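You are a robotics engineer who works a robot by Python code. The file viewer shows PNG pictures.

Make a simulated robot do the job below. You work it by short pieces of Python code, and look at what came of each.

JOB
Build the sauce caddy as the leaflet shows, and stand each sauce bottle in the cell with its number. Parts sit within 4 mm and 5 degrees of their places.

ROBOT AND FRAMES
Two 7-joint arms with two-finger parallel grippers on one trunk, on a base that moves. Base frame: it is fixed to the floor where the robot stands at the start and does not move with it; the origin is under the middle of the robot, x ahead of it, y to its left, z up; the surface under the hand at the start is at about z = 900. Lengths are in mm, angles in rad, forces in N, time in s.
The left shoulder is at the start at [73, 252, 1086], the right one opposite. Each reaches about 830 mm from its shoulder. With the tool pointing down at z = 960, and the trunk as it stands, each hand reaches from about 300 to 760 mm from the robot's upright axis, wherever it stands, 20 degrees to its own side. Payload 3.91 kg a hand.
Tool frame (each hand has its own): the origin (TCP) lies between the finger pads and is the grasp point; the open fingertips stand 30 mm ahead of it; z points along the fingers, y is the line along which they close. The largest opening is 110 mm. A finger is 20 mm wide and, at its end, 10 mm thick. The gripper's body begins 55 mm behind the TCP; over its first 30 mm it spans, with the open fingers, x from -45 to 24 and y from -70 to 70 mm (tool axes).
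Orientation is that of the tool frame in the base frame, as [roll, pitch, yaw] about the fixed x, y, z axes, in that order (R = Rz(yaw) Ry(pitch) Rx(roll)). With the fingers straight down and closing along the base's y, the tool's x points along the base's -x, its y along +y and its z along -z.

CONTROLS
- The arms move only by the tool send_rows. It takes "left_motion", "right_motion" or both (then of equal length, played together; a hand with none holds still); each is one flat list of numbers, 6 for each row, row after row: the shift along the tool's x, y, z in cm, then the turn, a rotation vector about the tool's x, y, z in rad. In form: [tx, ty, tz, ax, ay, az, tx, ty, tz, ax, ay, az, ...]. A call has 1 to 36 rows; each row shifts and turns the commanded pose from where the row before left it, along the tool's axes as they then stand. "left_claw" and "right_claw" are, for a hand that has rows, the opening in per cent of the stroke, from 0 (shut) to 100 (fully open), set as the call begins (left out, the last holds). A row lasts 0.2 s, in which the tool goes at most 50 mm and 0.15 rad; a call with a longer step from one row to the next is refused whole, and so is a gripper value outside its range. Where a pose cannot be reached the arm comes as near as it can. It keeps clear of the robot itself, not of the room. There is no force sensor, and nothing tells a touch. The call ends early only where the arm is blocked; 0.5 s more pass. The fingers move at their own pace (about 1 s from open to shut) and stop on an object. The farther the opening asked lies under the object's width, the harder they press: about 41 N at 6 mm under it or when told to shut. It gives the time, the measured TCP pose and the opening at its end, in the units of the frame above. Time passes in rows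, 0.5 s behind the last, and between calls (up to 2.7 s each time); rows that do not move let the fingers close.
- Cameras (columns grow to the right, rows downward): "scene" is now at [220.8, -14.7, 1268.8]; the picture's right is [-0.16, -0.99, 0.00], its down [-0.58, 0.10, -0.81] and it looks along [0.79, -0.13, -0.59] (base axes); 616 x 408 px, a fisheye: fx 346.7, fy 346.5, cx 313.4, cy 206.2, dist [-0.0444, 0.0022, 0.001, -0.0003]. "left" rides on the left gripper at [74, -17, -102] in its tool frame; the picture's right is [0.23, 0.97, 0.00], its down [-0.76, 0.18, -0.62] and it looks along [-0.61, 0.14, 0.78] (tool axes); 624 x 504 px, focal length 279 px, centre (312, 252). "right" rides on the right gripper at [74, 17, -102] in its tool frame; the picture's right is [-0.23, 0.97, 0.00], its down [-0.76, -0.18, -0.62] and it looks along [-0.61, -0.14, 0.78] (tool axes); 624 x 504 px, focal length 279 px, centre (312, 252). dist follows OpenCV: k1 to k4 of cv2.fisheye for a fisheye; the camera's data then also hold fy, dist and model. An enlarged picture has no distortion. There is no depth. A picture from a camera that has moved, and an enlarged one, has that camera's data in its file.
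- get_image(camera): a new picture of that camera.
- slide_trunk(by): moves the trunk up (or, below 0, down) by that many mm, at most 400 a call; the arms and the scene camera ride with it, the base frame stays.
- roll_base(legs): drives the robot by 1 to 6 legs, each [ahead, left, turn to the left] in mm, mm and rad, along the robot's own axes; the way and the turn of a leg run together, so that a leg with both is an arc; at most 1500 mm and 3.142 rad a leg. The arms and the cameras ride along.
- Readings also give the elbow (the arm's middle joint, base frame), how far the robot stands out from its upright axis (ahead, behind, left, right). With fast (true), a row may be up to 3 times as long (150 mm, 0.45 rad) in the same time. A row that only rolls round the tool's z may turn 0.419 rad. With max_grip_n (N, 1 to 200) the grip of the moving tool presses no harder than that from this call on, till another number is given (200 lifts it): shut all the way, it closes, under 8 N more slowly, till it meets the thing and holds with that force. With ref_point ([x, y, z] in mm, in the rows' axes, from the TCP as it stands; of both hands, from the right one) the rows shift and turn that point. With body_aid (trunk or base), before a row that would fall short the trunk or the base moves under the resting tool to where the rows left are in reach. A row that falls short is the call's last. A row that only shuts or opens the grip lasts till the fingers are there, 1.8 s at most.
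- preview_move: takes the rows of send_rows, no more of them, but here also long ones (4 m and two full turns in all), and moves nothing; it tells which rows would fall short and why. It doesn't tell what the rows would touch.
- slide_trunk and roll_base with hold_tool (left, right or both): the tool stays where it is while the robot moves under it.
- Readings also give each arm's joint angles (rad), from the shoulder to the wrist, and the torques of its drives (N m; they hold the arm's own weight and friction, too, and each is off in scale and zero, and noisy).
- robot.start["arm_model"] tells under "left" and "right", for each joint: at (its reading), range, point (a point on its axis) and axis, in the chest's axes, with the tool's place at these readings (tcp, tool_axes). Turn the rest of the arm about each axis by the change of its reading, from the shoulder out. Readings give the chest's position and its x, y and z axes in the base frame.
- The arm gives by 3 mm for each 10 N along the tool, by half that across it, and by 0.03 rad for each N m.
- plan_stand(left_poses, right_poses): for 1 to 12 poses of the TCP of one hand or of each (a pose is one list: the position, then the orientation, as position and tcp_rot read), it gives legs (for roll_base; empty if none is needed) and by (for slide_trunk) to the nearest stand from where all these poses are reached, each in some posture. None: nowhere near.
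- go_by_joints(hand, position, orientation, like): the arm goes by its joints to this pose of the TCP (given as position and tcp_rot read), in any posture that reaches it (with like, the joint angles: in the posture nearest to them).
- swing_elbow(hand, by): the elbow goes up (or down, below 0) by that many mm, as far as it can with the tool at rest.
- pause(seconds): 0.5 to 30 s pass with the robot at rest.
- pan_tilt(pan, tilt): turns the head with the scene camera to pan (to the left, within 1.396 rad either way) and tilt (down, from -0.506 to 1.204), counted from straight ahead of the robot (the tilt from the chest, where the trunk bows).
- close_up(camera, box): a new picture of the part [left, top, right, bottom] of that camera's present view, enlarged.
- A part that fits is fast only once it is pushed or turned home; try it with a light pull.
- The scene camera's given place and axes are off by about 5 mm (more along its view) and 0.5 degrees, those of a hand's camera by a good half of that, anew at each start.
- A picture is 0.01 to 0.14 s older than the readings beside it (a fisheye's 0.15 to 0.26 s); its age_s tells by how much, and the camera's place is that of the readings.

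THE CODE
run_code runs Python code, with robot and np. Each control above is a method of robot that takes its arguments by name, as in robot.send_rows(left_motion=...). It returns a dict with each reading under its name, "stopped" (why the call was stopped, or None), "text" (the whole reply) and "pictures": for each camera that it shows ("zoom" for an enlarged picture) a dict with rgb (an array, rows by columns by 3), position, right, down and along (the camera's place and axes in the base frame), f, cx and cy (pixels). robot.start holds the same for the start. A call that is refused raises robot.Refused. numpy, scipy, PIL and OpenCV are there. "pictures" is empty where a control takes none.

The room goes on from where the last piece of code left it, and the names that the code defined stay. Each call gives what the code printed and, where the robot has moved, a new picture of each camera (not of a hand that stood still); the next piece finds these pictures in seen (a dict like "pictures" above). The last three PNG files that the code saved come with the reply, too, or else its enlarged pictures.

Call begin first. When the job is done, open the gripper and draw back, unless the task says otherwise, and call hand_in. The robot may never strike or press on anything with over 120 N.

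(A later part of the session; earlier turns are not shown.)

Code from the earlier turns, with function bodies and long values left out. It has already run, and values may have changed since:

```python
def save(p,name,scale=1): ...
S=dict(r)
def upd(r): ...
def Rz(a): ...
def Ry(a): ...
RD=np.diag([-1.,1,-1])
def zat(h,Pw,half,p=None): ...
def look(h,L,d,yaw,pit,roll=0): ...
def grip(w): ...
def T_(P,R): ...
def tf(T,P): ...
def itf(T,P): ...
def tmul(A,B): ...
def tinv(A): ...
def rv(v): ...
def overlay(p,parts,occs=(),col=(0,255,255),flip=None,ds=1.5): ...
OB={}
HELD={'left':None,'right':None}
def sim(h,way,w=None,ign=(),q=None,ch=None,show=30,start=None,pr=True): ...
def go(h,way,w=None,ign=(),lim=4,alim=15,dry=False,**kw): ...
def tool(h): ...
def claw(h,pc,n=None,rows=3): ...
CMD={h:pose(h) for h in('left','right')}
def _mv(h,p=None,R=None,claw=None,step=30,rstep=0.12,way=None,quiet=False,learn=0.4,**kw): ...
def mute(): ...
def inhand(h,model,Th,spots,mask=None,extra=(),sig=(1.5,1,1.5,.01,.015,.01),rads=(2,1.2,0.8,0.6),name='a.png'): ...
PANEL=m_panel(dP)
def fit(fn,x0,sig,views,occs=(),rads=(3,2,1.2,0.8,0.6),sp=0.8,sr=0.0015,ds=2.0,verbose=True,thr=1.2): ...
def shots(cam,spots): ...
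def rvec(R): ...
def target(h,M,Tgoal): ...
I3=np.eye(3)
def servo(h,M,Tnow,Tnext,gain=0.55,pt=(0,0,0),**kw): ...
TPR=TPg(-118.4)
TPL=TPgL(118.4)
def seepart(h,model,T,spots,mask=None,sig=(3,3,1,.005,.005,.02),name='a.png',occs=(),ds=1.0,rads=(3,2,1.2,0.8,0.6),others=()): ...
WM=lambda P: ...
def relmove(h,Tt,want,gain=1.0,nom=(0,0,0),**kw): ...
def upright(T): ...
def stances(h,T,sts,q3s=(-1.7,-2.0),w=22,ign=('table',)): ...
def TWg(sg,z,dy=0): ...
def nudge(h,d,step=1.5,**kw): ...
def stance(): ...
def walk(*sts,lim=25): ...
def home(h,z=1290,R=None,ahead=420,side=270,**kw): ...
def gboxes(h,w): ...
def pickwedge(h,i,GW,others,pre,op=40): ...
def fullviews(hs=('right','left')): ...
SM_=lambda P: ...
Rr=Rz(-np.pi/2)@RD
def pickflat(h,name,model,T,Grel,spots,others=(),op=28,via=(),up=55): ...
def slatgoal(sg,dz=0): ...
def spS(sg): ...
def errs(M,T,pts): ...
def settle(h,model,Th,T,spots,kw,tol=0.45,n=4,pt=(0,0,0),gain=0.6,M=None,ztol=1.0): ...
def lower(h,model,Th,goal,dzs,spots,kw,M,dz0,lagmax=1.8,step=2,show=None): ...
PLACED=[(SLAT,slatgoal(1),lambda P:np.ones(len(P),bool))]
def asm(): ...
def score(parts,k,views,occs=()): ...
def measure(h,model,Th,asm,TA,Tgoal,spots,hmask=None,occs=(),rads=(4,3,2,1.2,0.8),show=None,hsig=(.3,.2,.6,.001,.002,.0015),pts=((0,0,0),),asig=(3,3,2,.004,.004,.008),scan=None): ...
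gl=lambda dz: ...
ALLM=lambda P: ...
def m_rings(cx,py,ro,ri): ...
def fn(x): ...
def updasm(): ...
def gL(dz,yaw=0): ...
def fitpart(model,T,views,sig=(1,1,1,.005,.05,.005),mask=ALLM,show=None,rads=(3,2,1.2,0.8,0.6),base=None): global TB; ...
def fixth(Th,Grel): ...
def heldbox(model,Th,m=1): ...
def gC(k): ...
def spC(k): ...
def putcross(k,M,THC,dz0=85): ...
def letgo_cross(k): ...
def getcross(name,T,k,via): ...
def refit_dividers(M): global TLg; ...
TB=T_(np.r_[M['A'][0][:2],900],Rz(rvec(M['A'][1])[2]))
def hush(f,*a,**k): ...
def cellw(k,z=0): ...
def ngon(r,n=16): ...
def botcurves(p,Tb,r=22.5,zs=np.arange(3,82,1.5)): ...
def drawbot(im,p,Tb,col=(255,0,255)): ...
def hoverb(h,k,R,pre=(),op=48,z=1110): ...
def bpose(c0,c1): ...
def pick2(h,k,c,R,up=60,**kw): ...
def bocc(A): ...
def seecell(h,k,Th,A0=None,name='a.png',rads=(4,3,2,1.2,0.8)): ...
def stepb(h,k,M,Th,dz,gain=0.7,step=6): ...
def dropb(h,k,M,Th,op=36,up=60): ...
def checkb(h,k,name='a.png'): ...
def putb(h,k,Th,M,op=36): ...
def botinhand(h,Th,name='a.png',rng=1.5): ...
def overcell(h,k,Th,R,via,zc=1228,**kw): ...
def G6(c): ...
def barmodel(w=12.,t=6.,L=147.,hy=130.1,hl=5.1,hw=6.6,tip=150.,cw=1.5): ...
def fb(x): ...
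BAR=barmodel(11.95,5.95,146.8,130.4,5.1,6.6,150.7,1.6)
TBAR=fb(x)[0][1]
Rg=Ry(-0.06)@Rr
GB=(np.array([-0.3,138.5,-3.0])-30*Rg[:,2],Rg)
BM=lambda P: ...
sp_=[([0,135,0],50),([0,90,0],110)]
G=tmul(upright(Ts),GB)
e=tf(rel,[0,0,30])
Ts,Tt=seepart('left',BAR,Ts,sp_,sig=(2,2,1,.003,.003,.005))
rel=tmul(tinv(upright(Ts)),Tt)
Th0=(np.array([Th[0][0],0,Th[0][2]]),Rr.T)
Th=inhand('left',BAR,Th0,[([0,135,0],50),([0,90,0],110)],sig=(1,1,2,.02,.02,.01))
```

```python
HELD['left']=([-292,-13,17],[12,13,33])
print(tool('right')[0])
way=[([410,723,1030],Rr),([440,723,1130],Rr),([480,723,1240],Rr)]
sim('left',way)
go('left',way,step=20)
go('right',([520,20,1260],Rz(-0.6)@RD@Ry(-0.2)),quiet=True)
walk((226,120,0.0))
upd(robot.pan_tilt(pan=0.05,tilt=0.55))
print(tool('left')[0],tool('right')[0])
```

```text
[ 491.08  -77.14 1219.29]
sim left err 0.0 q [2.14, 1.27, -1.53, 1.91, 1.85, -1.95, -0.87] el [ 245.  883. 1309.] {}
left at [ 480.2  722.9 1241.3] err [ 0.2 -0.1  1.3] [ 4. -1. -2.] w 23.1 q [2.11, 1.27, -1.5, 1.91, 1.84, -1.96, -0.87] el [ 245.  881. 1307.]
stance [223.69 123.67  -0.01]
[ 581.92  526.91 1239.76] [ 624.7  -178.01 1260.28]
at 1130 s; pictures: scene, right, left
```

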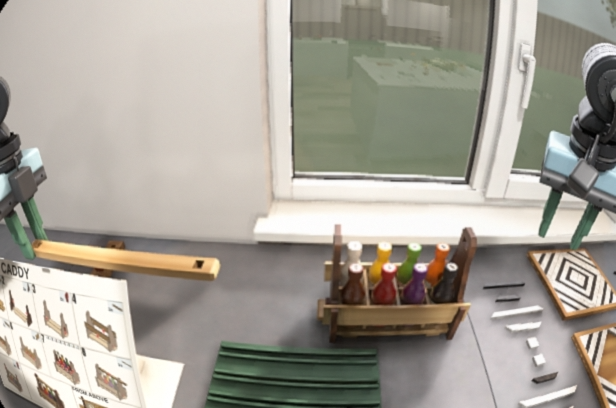

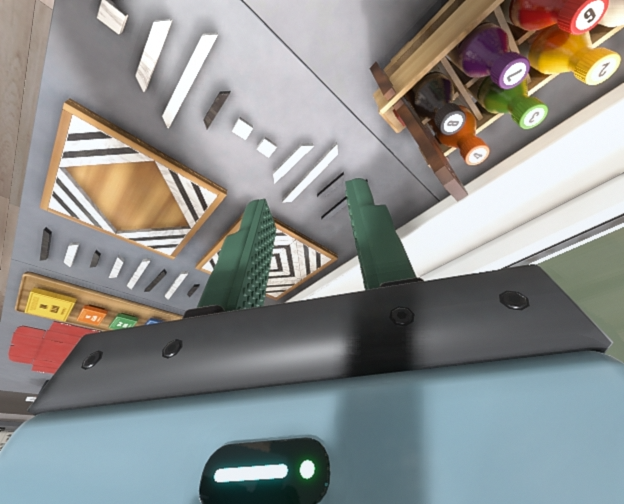

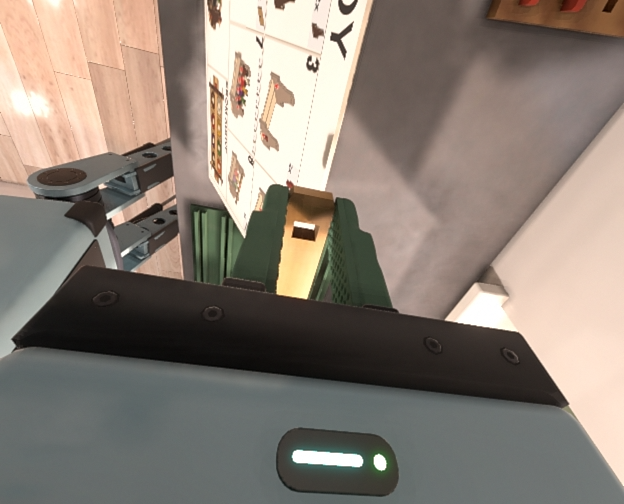

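```python
Thb=(np.array([-139.8,0.3,26.5]),Rr.T)
def TBg(y,dx=0.3,dz=0): return T_([dx,y,195.5+dz],I3)
def toolfor(T,Th): return tmul(tmul(TB,T),tinv(Th))
G=toolfor(TBg(316),Thb)
way=[([700,500,1240],Rr),([G[0][0],G[0][1]+10,1200],G[1]),G]
sim('left',way+[toolfor(TBg(0),Thb)],ign=('panelL','panelR'))
go('left',way,step=20)
L=tf(TB,[0,135,195]); Po=look('right',L,290,-0.9,0.3); print(Po[0])
way=[([600,60,1260],Rz(-0.9)@RD@Ry(-0.3)),Po]
go('right',way,claw=100)
v=shots('right',[(L,45),(L+[0,40,0],130)]); s=shots('scene',[(L,35),(tf(TB,[0,440,200]),40)])
B=tmul(tool('left'),Thb); parts=[(BAR,B)]+[(m,tmul(TB,T)) for m,T,_ in asm()]
save(np.vstack([np.hstack([overlay(q,parts) for q in v]),np.hstack([np.pad(overlay(q,parts)[56:560],((0,0),(4,4),(0,0))) for q in s])]),'a.png')
```

```text
sim left err 0.0 q [1.84, -0.07, -1.65, 0.72, 1.72, -1.61, -0.77] el [ 558.  322. 1296.] {'b5/held': 25, 'b6/held': 25, 'b7/held': 25, 'b8/held': 25, 'b1/held': 25, 'b2/held': 25, 'b3/held': 25, 'b4/held': 25}
left at [ 793.7  441.2 1123.5] err [1.8 0.2 1.5] [-0.  1. -1.] w 23.1 q [1.87, 0.67, -1.67, 1.16, 1.68, -1.62, -1.07] el [ 509.  558. 1295.]
[ 730.04  175.13 1243.13]
right at [ 730.5  174.5 1243.9] err [ 0.5 -0.6  0.8] [-3. -2. -2.] w 110.0 q [2.15, -0.21, -1.75, 0.86, -1.36, 1.76, -1.23] el [ 522.  -29. 1385.]
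at 1137 s; pictures: scene, right, left, a.png
```

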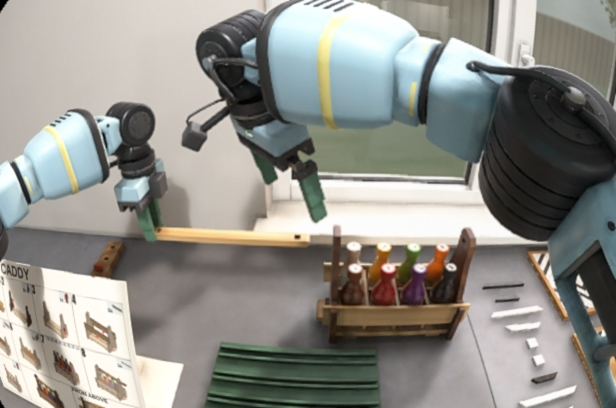

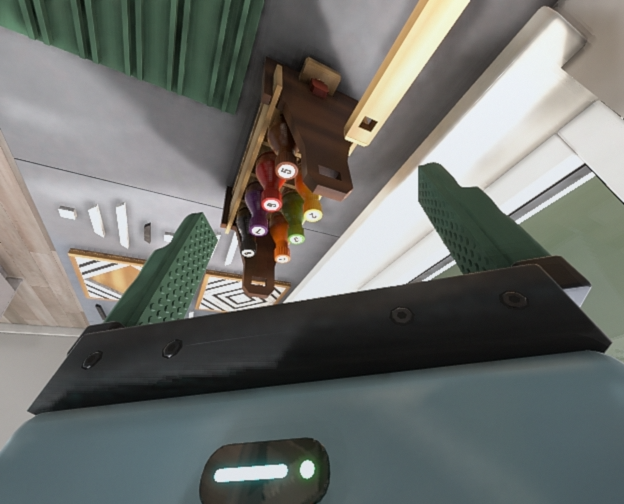

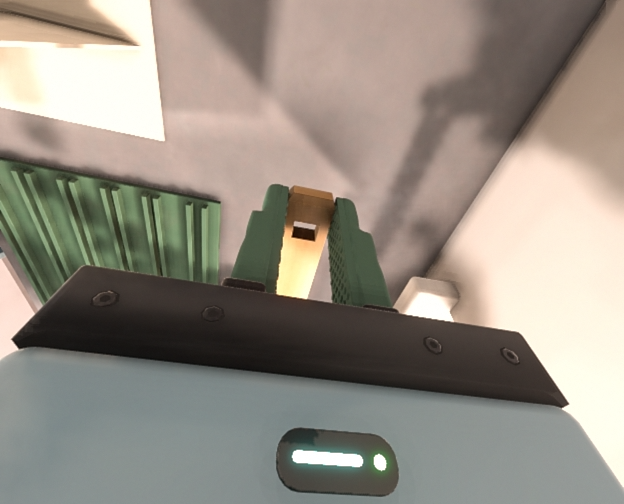

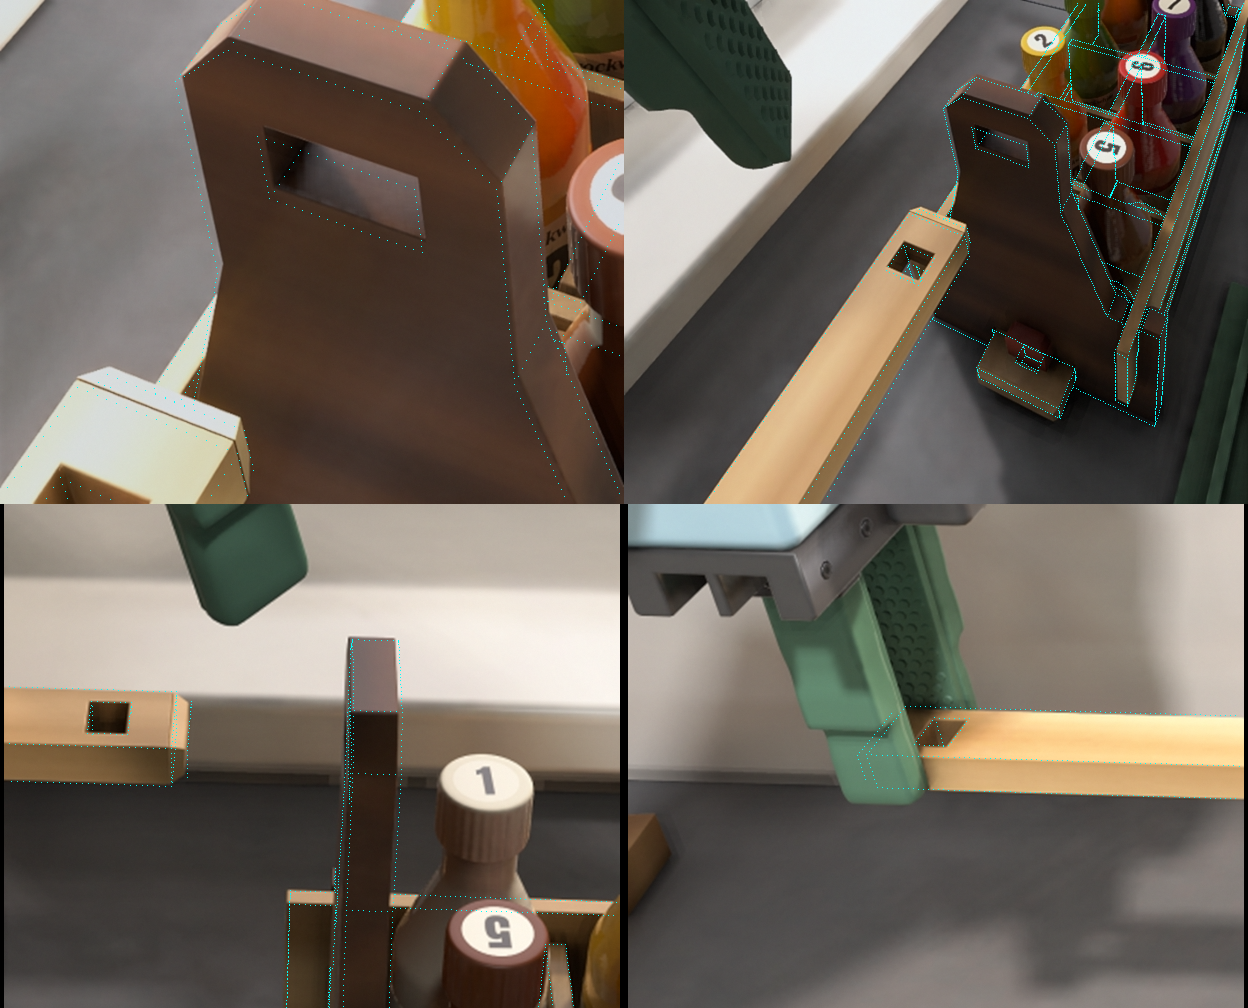

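```python
def asm2(): return asm()[:3]+PLACED[:2]
def mbar(y,spots,show=None,hsig=(.5,.4,.5,.004,.006,.004),pts=((0,-150,0),(0,140,0)),rads=(3,2,1.2,0.8),dx=0.3,dz=0):
    M=measure('left',BAR,Thb,asm2(),TB,TBg(y,dx,dz),spots,occs=bocc(TB),hsig=hsig,pts=pts,show=show,rads=rads)
    rel=M['rel']; 
    def at(yy): a=tf(rel,[0,-150,0]); b=tf(rel,[0,150,0]); return a+(b-a)*(yy-a[1])/(b[1]-a[1])
    M['at']=at; print('tip',tf(rel,[0,-150.7,0]).round(2),'at L',at(119).round(2),'at R',at(-119).round(2),'slots',tf(TPL,[0,0,195.65]).round(2),tf(TPR,[0,0,195.65]).round(2))
    return M
sp1={'right':[([0,140,195],55),([0,170,170],135)],'scene':[([0,145,195],35),([0,440,200],35),([0,-119,195],30),([0,0,100],110)]}
M=mbar(316,sp1,show=[(0,0),(1,0)]); print(M['Th'][0],(rvec(Rr@M['Th'][1])*1000).round(1))
```

```text
fit inliers ['877/1341', '1202/2041'] med 0.157 cam shifts [0.9 1.4]
asm d [-0.6  0.4  0.7] [ 1. -1. -4.] hand d [-0.1  0.7  0.4] [ 4.  2. -5.] ERR [[3.28, 0.14, -0.46], [1.01, 0.13, 0.19]] rot [2.2 6.  7.8]
tip [  3.59 165.44 195.04] at L [  3.95 119.   194.94] at R [   5.82 -119.    194.41] slots [  0.84 119.06 195.47] [  -0.16 -119.24  195.38]
[-139.86    0.97   26.9 ] [2.4 3.8 5.2]
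at 1137 s; pictures: a.png
```

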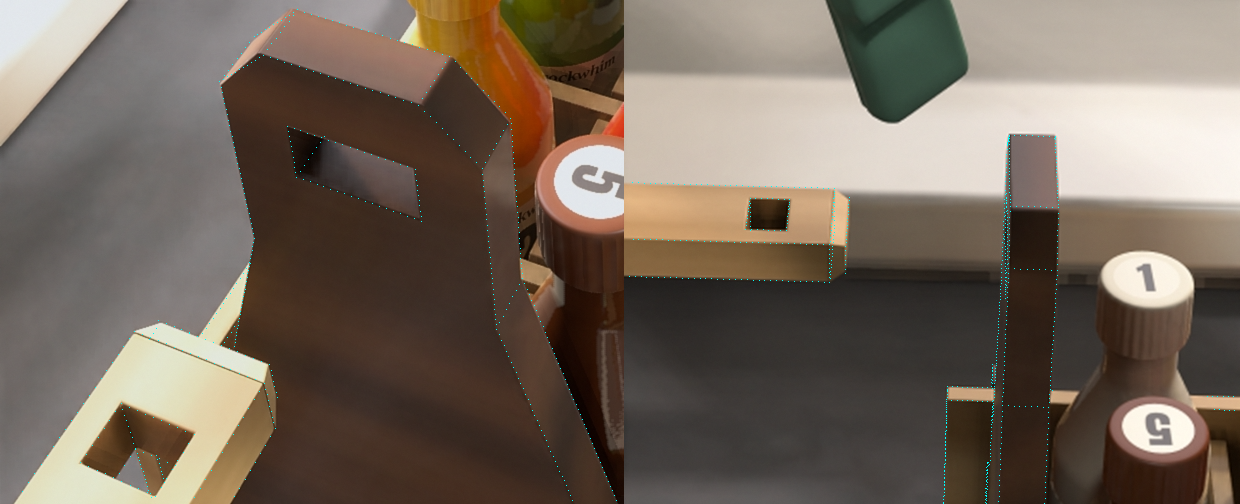

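```python
Thb=M['Th']
def TBg(y,dx=0,dz=0): return T_([0.34+0.0042*y+dx,y,195.45+dz],Rz(-0.0042))
def mbar(y,spots,show=None,hsig=(.3,.3,.3,.002,.003,.003),pts=((0,-150,0),(0,140,0)),rads=(3,2,1.2,0.8),dx=0,dz=0):
    M=measure('left',BAR,Thb,asm2(),TB,TBg(y,dx,dz),spots,occs=bocc(TB),hsig=hsig,pts=pts,show=show,rads=rads)
    rel=M['rel']
    def at(yy): a=tf(rel,[0,-150,0]); b=tf(rel,[0,150,0]); return a+(b-a)*(yy-a[1])/(b[1]-a[1])
    M['eL']=at(119)-tf(TPL,[0,0,195.65]); M['eR']=at(-119)-tf(TPR,[0,0,195.65])
    print('tip y',tf(rel,[0,-150.7,0])[1].round(2),'off at L',M['eL'][[0,2]].round(2),'off at R',M['eR'][[0,2]].round(2))
    return M
servo('left',M,TBg(316),TBg(284),gain=0.85,pt=(0,-150,0),step=8,quiet=True)
sp1={'right':[([0,130,195],50),([0,170,170],135)],'scene':[([0,130,195],30),([0,410,200],35),([0,-119,195],30),([0,0,100],110)]}
M=mbar(284,sp1,show=[(0,0),(1,0)])
```

```text
fit inliers ['854/1281', '1201/2084'] med 0.159 cam shifts [1.2 0.5]
asm d [-0.1 -0.2  0.9] [ 1. -0. -3.] hand d [-0.   0.   0.1] [ 1.  0. -0.] ERR [[0.01, -0.86, -0.57], [-0.43, -0.86, -1.72]] rot [-4.  -2.2  1.5]
tip y 132.44 off at L [ 0.03 -0.53] off at R [0.4 0.5]
at 1139 s; pictures: scene, left, a.png
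```

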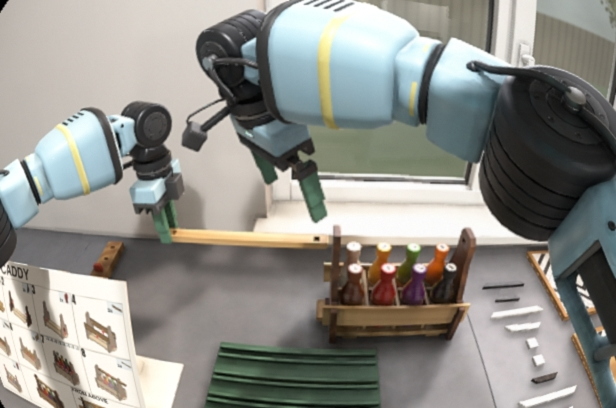

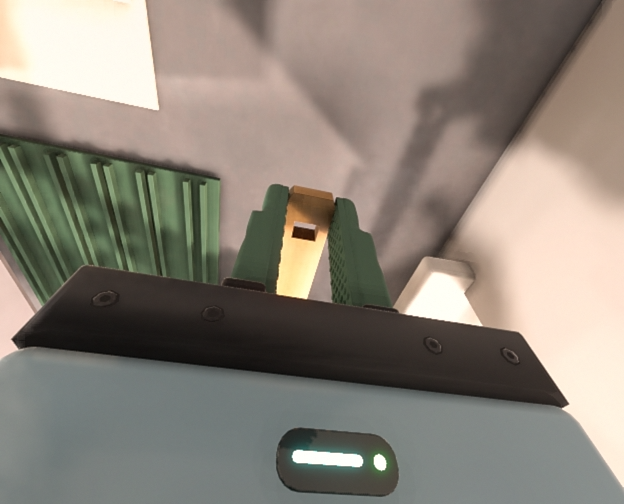

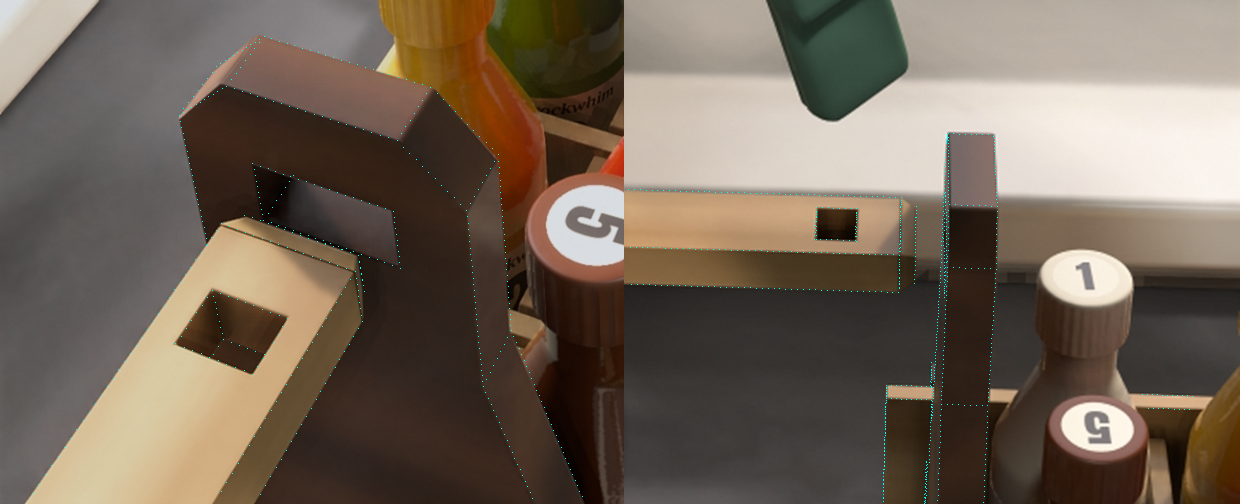

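```python
servo('left',M,TBg(284),TBg(273),gain=0.5,pt=(0,-150,0),step=2,quiet=True)
M=mbar(273,sp1)
if np.abs(M['eL'][[0,2]]).max()<1.3:
    servo('left',M,TBg(273),TBg(255),gain=0.5,pt=(0,-150,0),step=2,quiet=True)
    M=mbar(255,sp1,show=[(0,0),(1,0)])
```

```text
fit inliers ['786/1216', '1180/2006'] med 0.156 cam shifts [1.2 0.5]
asm d [0.3 0.4 0.5] [ 1.  0. -3.] hand d [-0.   0.1  0. ] [ 0.  0. -1.] ERR [[-0.52, -0.45, 0.73], [-1.08, -0.45, -0.25]] rot [-3.4 -2.7  2. ]
tip y 121.85 off at L [-0.51  0.72] off at R [-0.04  1.62]
fit inliers ['721/1160', '1072/1961'] med 0.171 cam shifts [0.7 1.3]
asm d [ 0.4 -0.7  0.5] [ 6.  2. -2.] hand d [-0.1  0.3 -0.1] [ 1. -1. -2.] ERR [[1.45, 1.33, -1.12], [0.82, 1.33, -2.36]] rot [-4.3 -5.1  2.2]
tip y 105.63 off at L [ 1.42 -1.2 ] off at R [ 1.95 -0.09]
at 1143 s; pictures: scene, left, m.png, a.png
```

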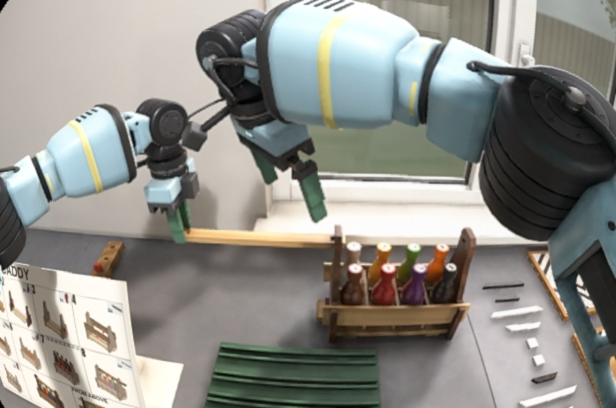

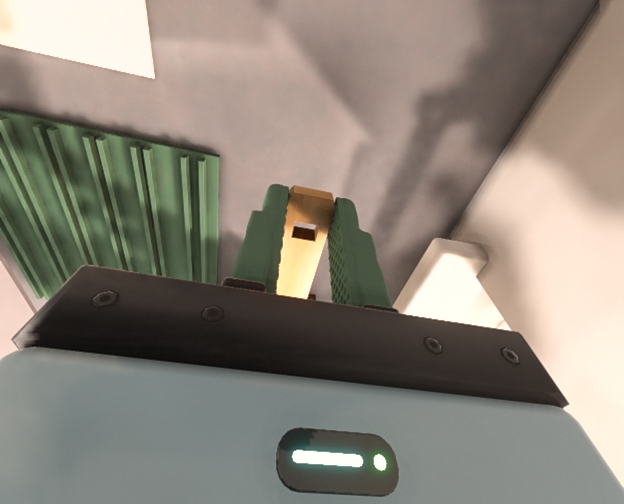

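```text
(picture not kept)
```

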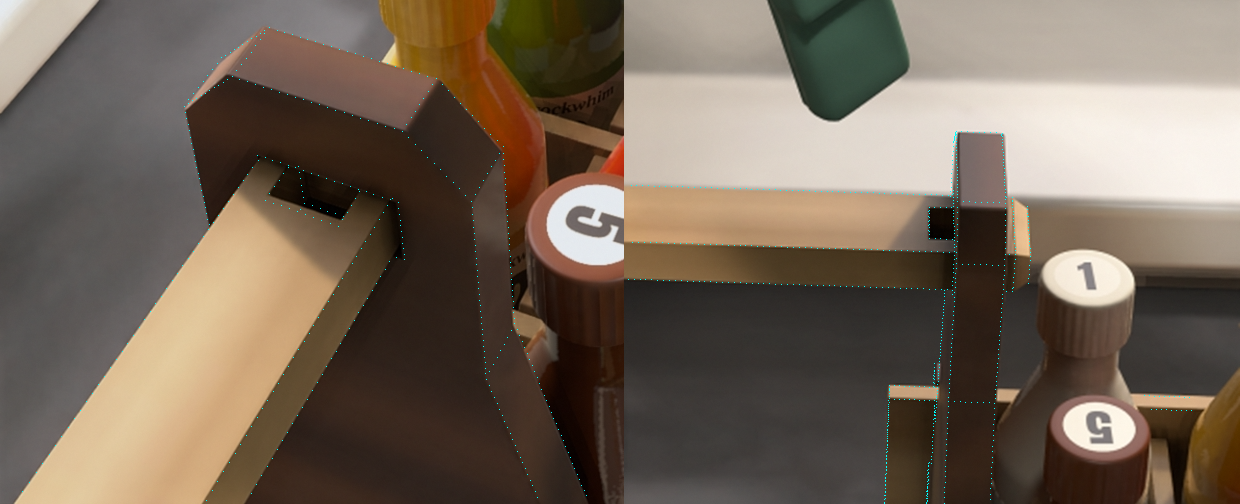

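```python
PM=lambda P:P[:,2]>1
def lean(T,sg,a,b,dy):
    c=np.array([0,sg*119,18.]); R=rv([a,b,0]); return (c+R@(T[0]-c)+[0,dy,0],R@T[1])
XP=np.zeros(6)
def mbar(y,spots,show=None,rads=(3,2,1.2,0.8,0.6),h='left',hs=1.0,dx=0,dz=0):
    global XP
    groups=[]
    for cam,sp_ in spots.items():
        g=shots(cam,[(tf(TB,P),hf) for P,hf in sp_])
        for p in g: p['sp']=(1e-3,1e-6) if cam==h else ((3,0.005) if cam=='scene' else (2,0.004))
        groups.append(g)
    Tt=tool(h); oc=bocc(TB)+[(grip(S[h+'_width']),Tt)]; X0=XP.copy()
    def poses(x):
        A=(TB[0]+x[:3],rv(x[3:6])@TB[1]); z=X0+x[12:18]
        return A,tmul(Tt,(rv(x[9:12])@Thb[0]+x[6:9],rv(x[9:12])@Thb[1])),lean(TPL,1,*z[:3]),lean(TPR,-1,*z[3:])
    def f(x):
        A,H,L,R=poses(x); a=asm()
        return [(m,tmul(A,T),mk) for m,T,mk in [a[0],(PANEL,L,PM),(PANEL,R,PM)]+PLACED[:2]]+[(BAR,H)]
    sig=np.r_[3,3,2,.003,.003,.008,np.array([.3,.3,.3,.002,.003,.003])*hs,[.01,.003,.5]*2]
    x,sd,vw=fit(f,np.zeros(18),sig,groups,occs=oc,rads=rads)
    A,H,L,R=poses(x); rel=tmul(tinv(A),H); XP=X0+x[12:18]
    def at(yy): a=tf(rel,[0,-150,0]); b=tf(rel,[0,150,0]); return a+(b-a)*(yy-a[1])/(b[1]-a[1])
    sl,sr=tf(L,[0,0,195.65]),tf(R,[0,0,195.65])
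    M=dict(A=A,H=H,Tt=Tt,Th=tmul(tinv(Tt),H),rel=rel,vw=vw,eL=at(sl[1])-sl,eR=at(sr[1])-sr,sl=sl,sr=sr,parts=f(x),L=L,R=R)
    print('asm d',(A[0]-TB[0]).round(1),(x[3:6]*1000).round(0),'hand d',x[6:9].round(1),(x[9:12]*1000).round(0),'slots',sl.round(1),sr.round(1))
    print('  bar y',rel[0][1].round(2),'tip',tf(rel,[0,-150.7,0])[1].round(2),'off L',M['eL'][[0,2]].round(2),'off R',M['eR'][[0,2]].round(2),'rot',(rvec(rel[1]@TBg(0)[1].T)*1000).round(1))
    if show: save(np.hstack([overlay(vw[a][b],f(x),oc[:-1])[:504] if vw[a][b]['rgb'].shape[0]==504 else overlay(vw[a][b],f(x),oc[:-1])[56:560] for a,b in show]),'a.png')
    else: mute()
    return M
XP[0]=0.01
M=mbar(255,sp1,show=[(0,0),(1,0)]); print(CMD['left'][0],tool('left')[0],rvec(tool('left')[1]@CMD['left'][1].T)*1000)
save(np.hstack([zat('right',tf(TB,[0,125,195]),28)['rgb'][::-1,::-1],overlay(M['vw'][0][1],M['parts'],bocc(TB))]),'b.png')
```

```text
fit inliers ['755/1155', '1232/1958'] med 0.138 cam shifts [1.8 2.1]
asm d [ 0.6 -0.1 -0.5] [-0.  2. -2.] hand d [-0.  0. -0.] [ 1. -1.  0.] slots [  0.9 117.  195.5] [  -0.5 -120.3  195.4]
  bar y 254.55 tip 103.85 off L [0.51 0.76] off R [1.   0.56] rot [ 1.2 -5.2  0.5]
[ 794.33  380.51 1123.32] [ 796.44  379.57 1122.42] [-1.82 -5.27  1.35]
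at 1143 s; pictures: a.png, b.png
```

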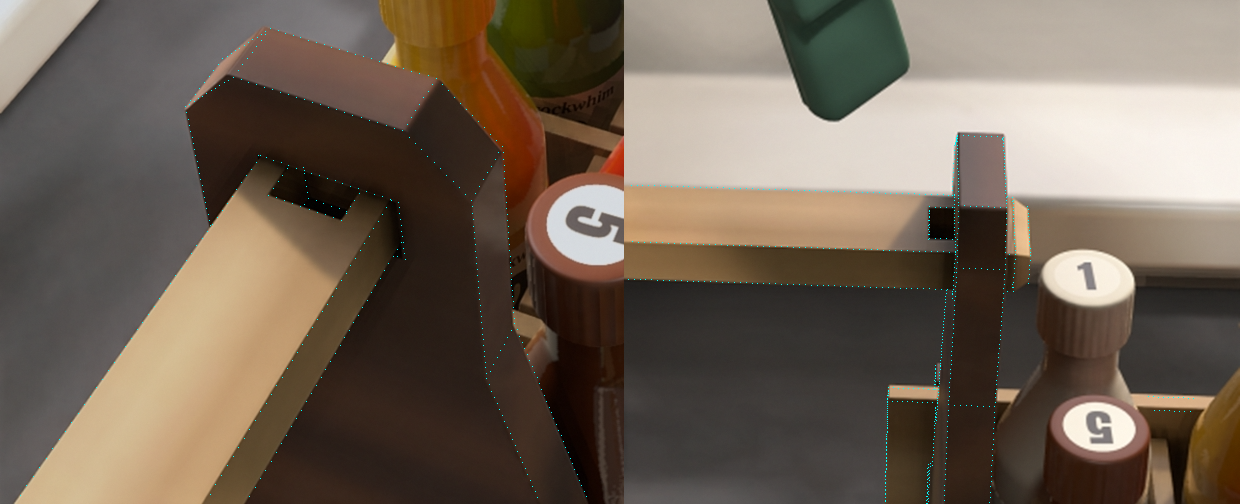

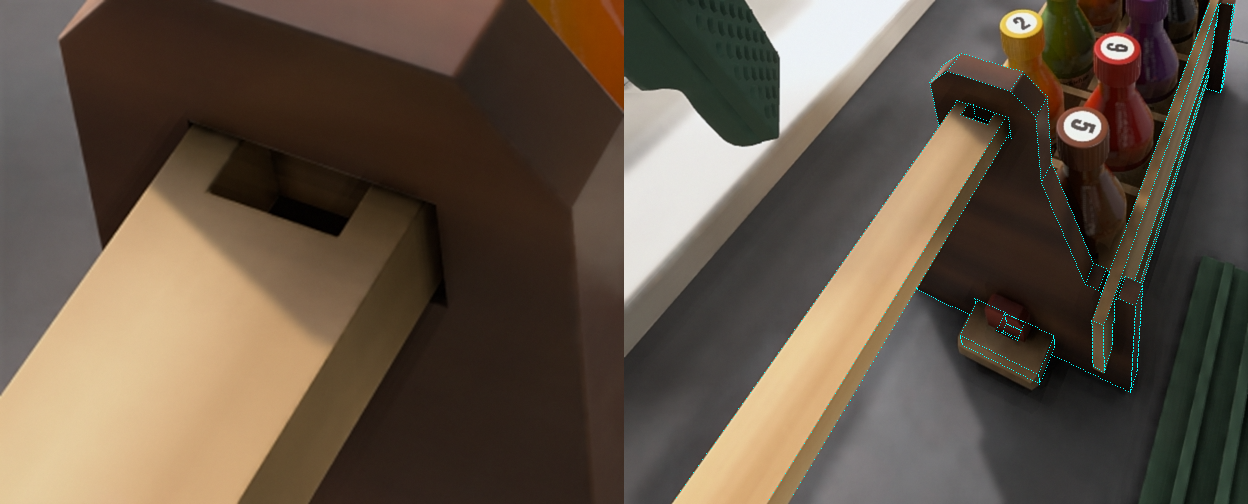

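```python
def feed(M,y0,y1,gain=0.5,step=4,wR=0.5):
    """advance bar centre y0->y1; correct line offsets at both slots"""
    rel=M['rel']; eL,eR=M['eL'].copy(),M['eR'].copy(); eL[1]=eR[1]=0
    slope=(eR-eL)/238.; rot=np.array([slope[2],0,-slope[0]])*wR   # rotation about the left slot that removes the slope
    Rc=rv(rot); c=M['sl']; ax=rel[1][:,1]
    p=c+Rc@(rel[0]-c)-gain*eL; R=Rc@rel[1]; ln=(M['sl']-M['sr']); ln=ln/ln[1]
    p=p+ln*((y1-y0)+0.8*(y0-rel[0][1]))
    return _mv('left',*target('left',M,(p,R)),step=step,learn=0,quiet=True)
Po=look('right',tf(TB,[0,30,195]),290,-0.9,0.25); print(Po[0]); go('right',Po,quiet=True)
feed(M,255,225,gain=0.7)
def sp2(y): return {'right':[([0,min(y-135,100),195],50),([0,30,170],150)],'scene':[([0,105,195],30),([0,y+130,200],35),([0,y-140,195],30),([0,-119,195],30),([0,0,100],110)]}
M=mbar(225,sp2(225),show=[(0,1),(1,0)])
```

```text
[ 735.85   64.25 1247.13]
fit inliers ['692/1046', '1577/2409'] med 0.144 cam shifts [1.  2.3]
asm d [-0.2  0.2 -0.5] [-2.  2. -2.] hand d [-0.  0. -0.] [ 1.  1. -0.] slots [  0.8 116.4 195.4] [  -0.6 -120.   195.4]
  bar y 224.62 tip 73.92 off L [ 0.49 -0.64] off R [ 2.14 -1.44] rot [ 3.7 -4.9  5.4]
at 1148 s; pictures: scene, right, left, a.png
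```

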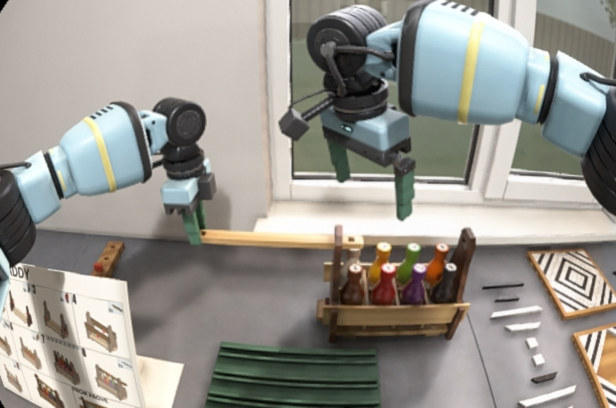

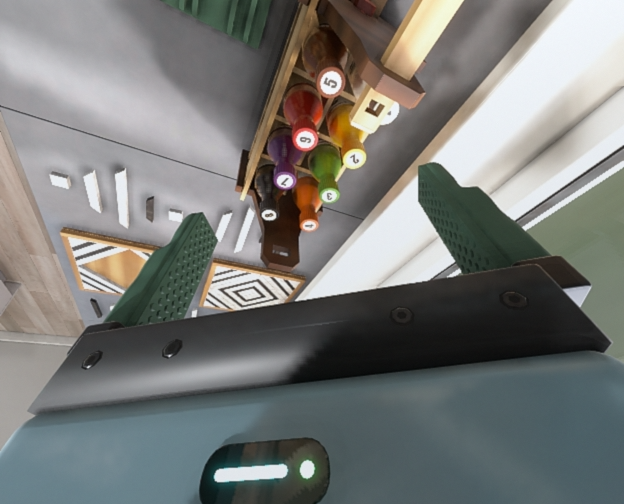

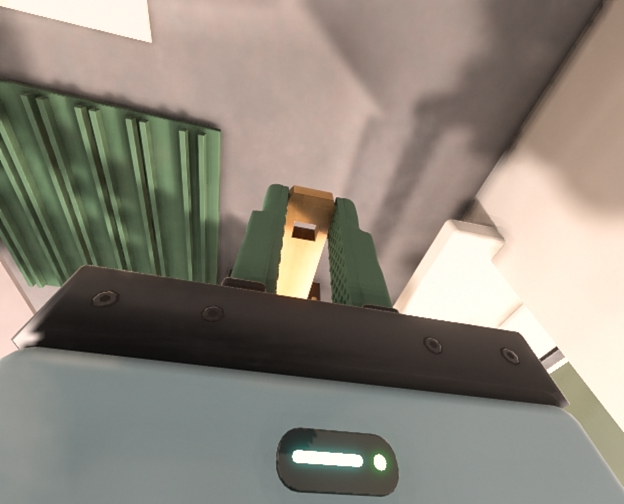

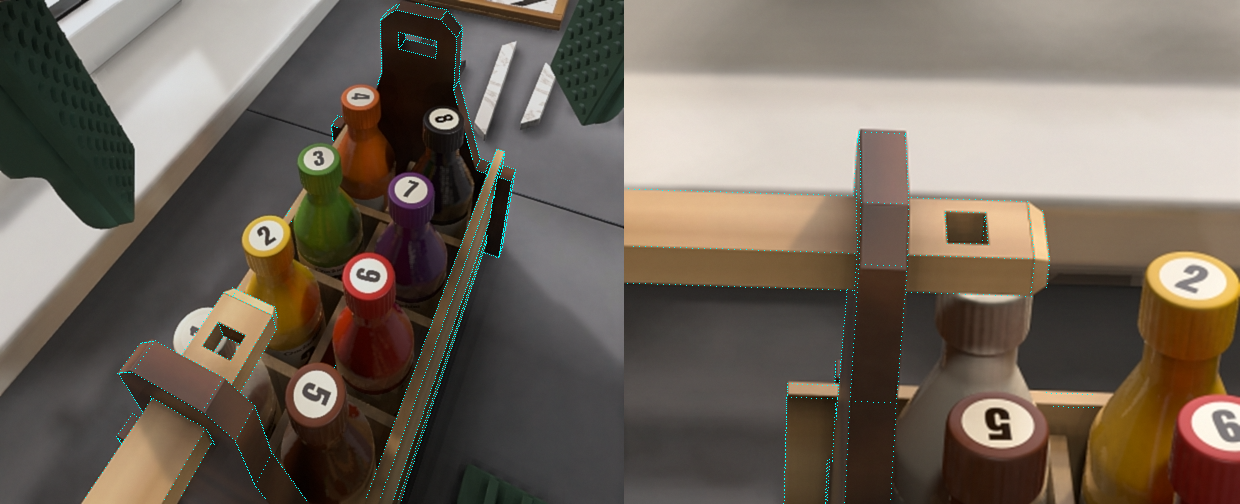

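```python
feed(M,225,190,gain=0.6); M=mbar(190,sp2(190))
assert abs(M['rel'][0][1]-190)<3 and M['sl'][1]>115
feed(M,190,155,gain=0.6)
Po=look('right',tf(TB,[0,-40,195]),290,-0.9,0.25); go('right',Po,quiet=True)
def sp2(y): return {'right':[([0,min(y-135,100),195],50),([0,max(y-170,-70),170],150)],'scene':[([0,105,195],30),([0,y+130,200],35),([0,y-140,195],30),([0,-119,195],30),([0,0,100],110)]}
M=mbar(155,sp2(155),show=[(0,1),(1,0)])
```

```text
fit inliers ['435/993', '1500/2331'] med 0.155 cam shifts [3.1 2.1]
asm d [ 0.4 -1.2  0.7] [-0.  1. -3.] hand d [ 0.1 -0.   0. ] [ 1. -4. -1.] slots [  0.4 114.7 195.4] [  -0.6 -119.5  195.4]
  bar y 192.6 tip 41.9 off L [ 0.06 -0.64] off R [-0.   -0.59] rot [-0.2 -3.6 -0.4]
Traceback (most recent call last):
  File "code187", line 2, in <module>
    assert abs(M['rel'][0][1]-190)<3 and M['sl'][1]>115
           ^^^^^^^^^^^^^^^^^^^^^^^^^^^^^^^^^^^^^^^^^^^^
AssertionError
at 1150 s; pictures: scene, left, m.png
```

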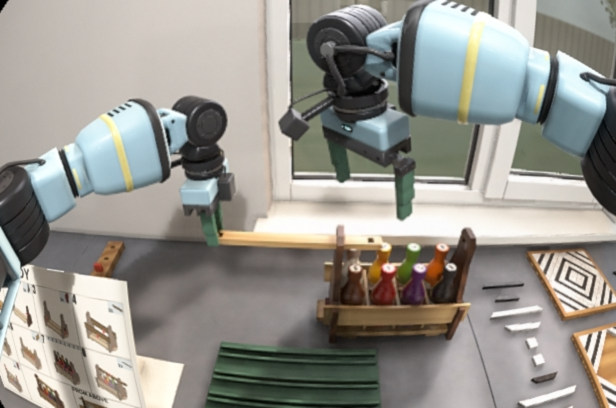

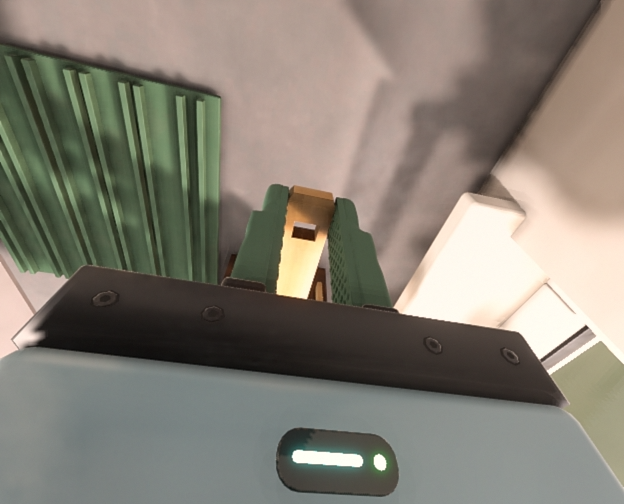

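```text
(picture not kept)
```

```python
M=mbar(190,sp2(190),show=[(0,1),(1,0)],rads=(5,4,3,2,1.2,0.8))
s=shots('scene',[(tf(TB,[0,119,100]),60),(tf(TB,[0,125,30]),30)]); save(np.hstack([overlay(q,M['parts'],bocc(TB)) for q in s]),'b.png')
print(XP,CMD['left'][0],tool('left')[0],rvec(tool('left')[1]@CMD['left'][1].T)*1000)
```

```text
fit inliers ['676/1001', '1515/2327'] med 0.149 cam shifts [1.2 1.4]
asm d [ 0.9 -1.  -0.3] [ 2.  1. -3.] hand d [-0. -0. -0.] [ 1. -2. -1.] slots [  0.5 114.6 195.4] [  -0.5 -119.5  195.4]
  bar y 192.7 tip 42.0 off L [-0.61 -0.15] off R [-0.59 -0.08] rot [-0.3 -3.8 -0.2]
[ 0.03 -0.    1.05  0.   -0.    0.54] [ 795.    316.23 1122.71] [ 795.81  316.38 1121.97] [ 1.46 -5.05  3.78]
at 1150 s; pictures: a.png, b.png
```

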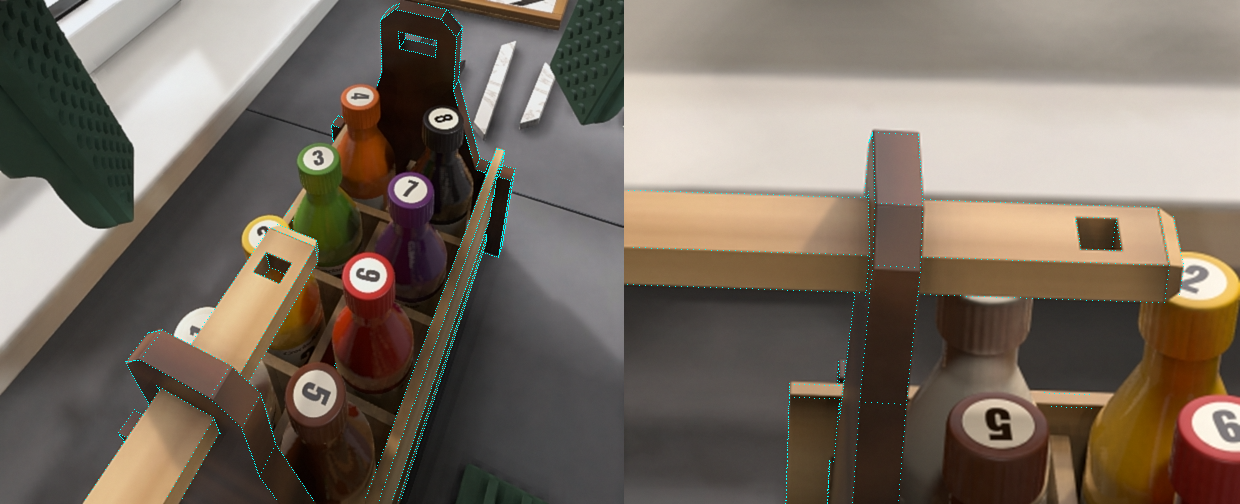

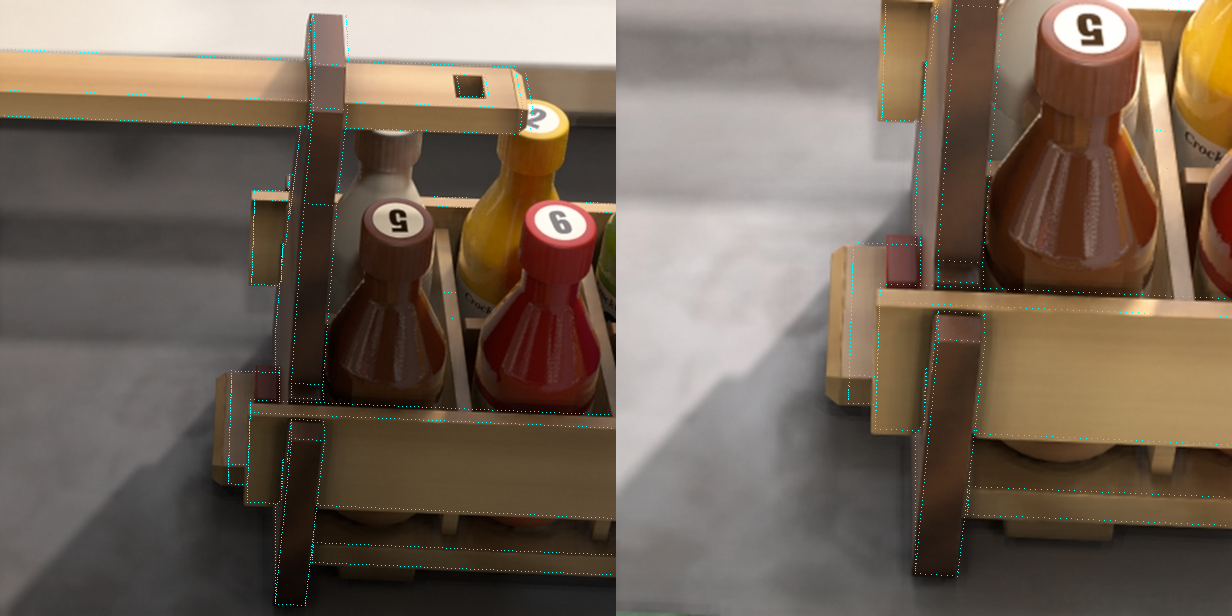

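```python
nudge('left',[0.8,2,0],step=1,quiet=True)
M=mbar(192,sp2(192),show=[(0,1),(1,0)],rads=(5,4,3,2,1.2,0.8))
print(XP,CMD['left'][0],tool('left')[0],rvec(tool('left')[1]@CMD['left'][1].T)*1000)
```

```text
fit inliers ['634/992', '1493/2340'] med 0.154 cam shifts [0.9 2.2]
asm d [ 0.3 -0.1 -0.9] [ 1.  1. -2.] hand d [-0.  -0.  -0.1] [ 1. -3. -1.] slots [  0.5 115.6 195.4] [  -0.6 -119.3  195.4]
  bar y 193.48 tip 42.79 off L [-0.09 -0.59] off R [-1.51 -0.11] rot [-1.9 -4.1 -6.6]
[ 0.02 -0.    0.84  0.   -0.    0.31] [ 795.8   318.23 1122.71] [ 796.71  318.33 1120.34] [ 0.1  -5.78 -1.75]
at 1151 s; pictures: scene, a.png
```

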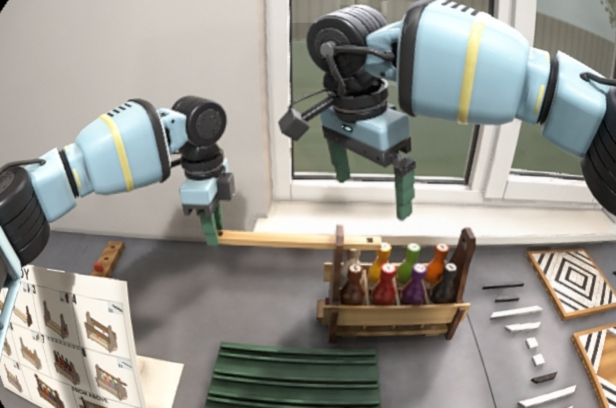

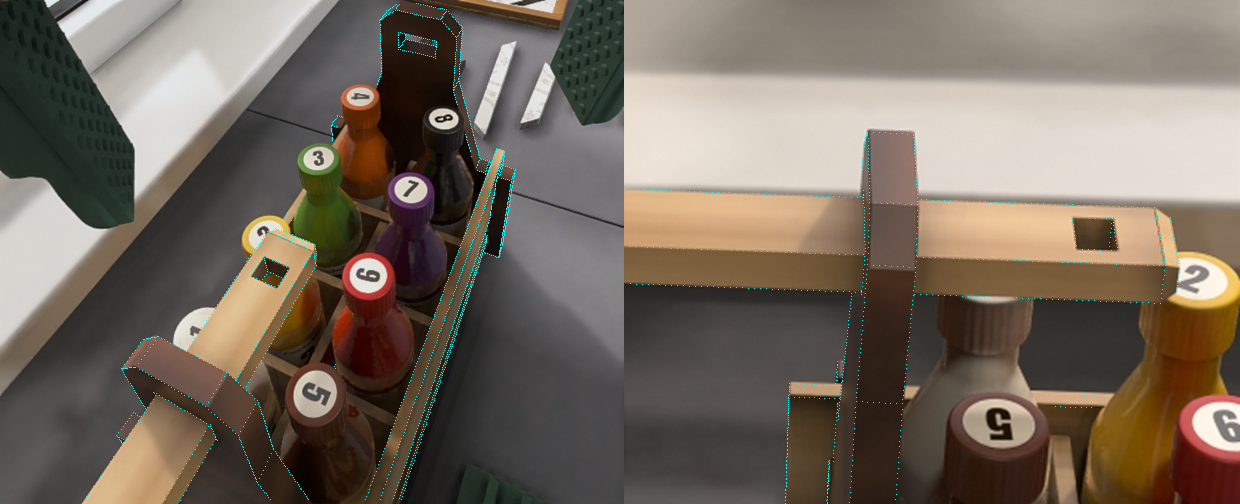

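```python
nudge('left',[0,0,0.8],step=1,quiet=True)
M=mbar(192,sp2(192),show=[(0,1),(1,0)],rads=(5,4,3,2,1.2,0.8))
print(XP,CMD['left'][0],tool('left')[0],rvec(tool('left')[1]@CMD['left'][1].T)*1000)
```

```text
fit inliers ['646/996', '1504/2330'] med 0.154 cam shifts [1.2 2.1]
asm d [ 0.3 -0.7 -1. ] [ 1.  1. -2.] hand d [-0.  -0.  -0.1] [ 1. -3. -1.] slots [  0.5 116.5 195.4] [  -0.5 -119.5  195.4]
  bar y 194.29 tip 43.6 off L [-0.1  -0.63] off R [-1.64 -0.07] rot [-2.1 -3.9 -6.7]
[ 0.02 -0.    0.64  0.   -0.    0.11] [ 795.8   318.23 1123.51] [ 796.67  318.41 1120.34] [ 0.02 -5.79 -1.66]
at 1152 s; pictures: scene, a.png
```

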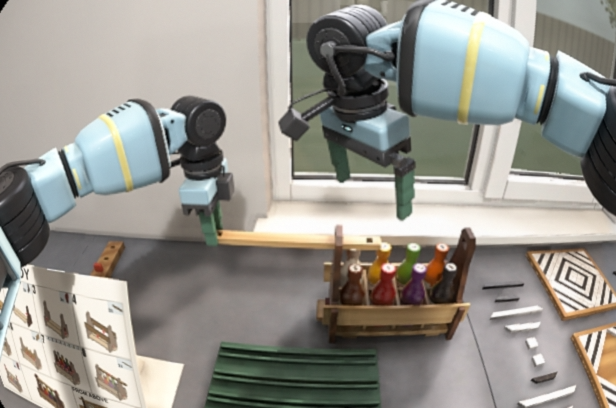

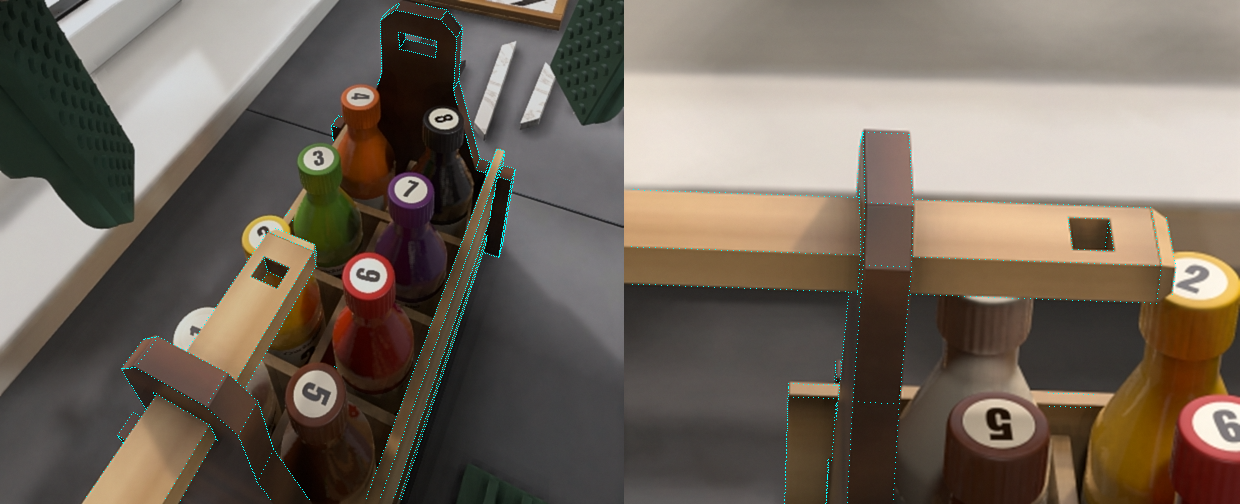

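```python
feed(M,194,160,gain=0.0,wR=0.3)
Po=look('right',tf(TB,[0,-40,195]),290,-0.9,0.25); go('right',Po,quiet=True)
def sp2(y): return {'right':[([0,min(y-135,100),195],50),([0,max(y-170,-70),170],150)],'scene':[([0,105,195],30),([0,y+130,200],35),([0,y-140,195],30),([0,-119,195],30),([0,0,100],110)]}
M=mbar(160,sp2(160),show=[(0,1),(1,0)],rads=(5,4,3,2,1.2,0.8))
print(XP,CMD['left'][0],tool('left')[0],rvec(tool('left')[1]@CMD['left'][1].T)*1000)
```

```text
fit inliers ['554/796', '1405/2146'] med 0.141 cam shifts [1.3 0.8]
asm d [ 0.1 -0.2  0.3] [ 2.  1. -1.] hand d [-0.  0.  0.] [ 1. -1. -2.] slots [  0.2 114.8 195.4] [  -0.3 -119.4  195.4]
  bar y 159.92 tip 9.23 off L [ 0.36 -0.99] off R [-1.1  -1.23] rot [ 1.1 -3.6 -3.9]
[ 0.03 -0.    0.81  0.   -0.    0.29] [ 795.55  283.98 1123.61] [ 795.73  284.3  1122.1 ] [ 1.97 -5.47 -1.08]
at 1155 s; pictures: scene, right, left, a.png
```

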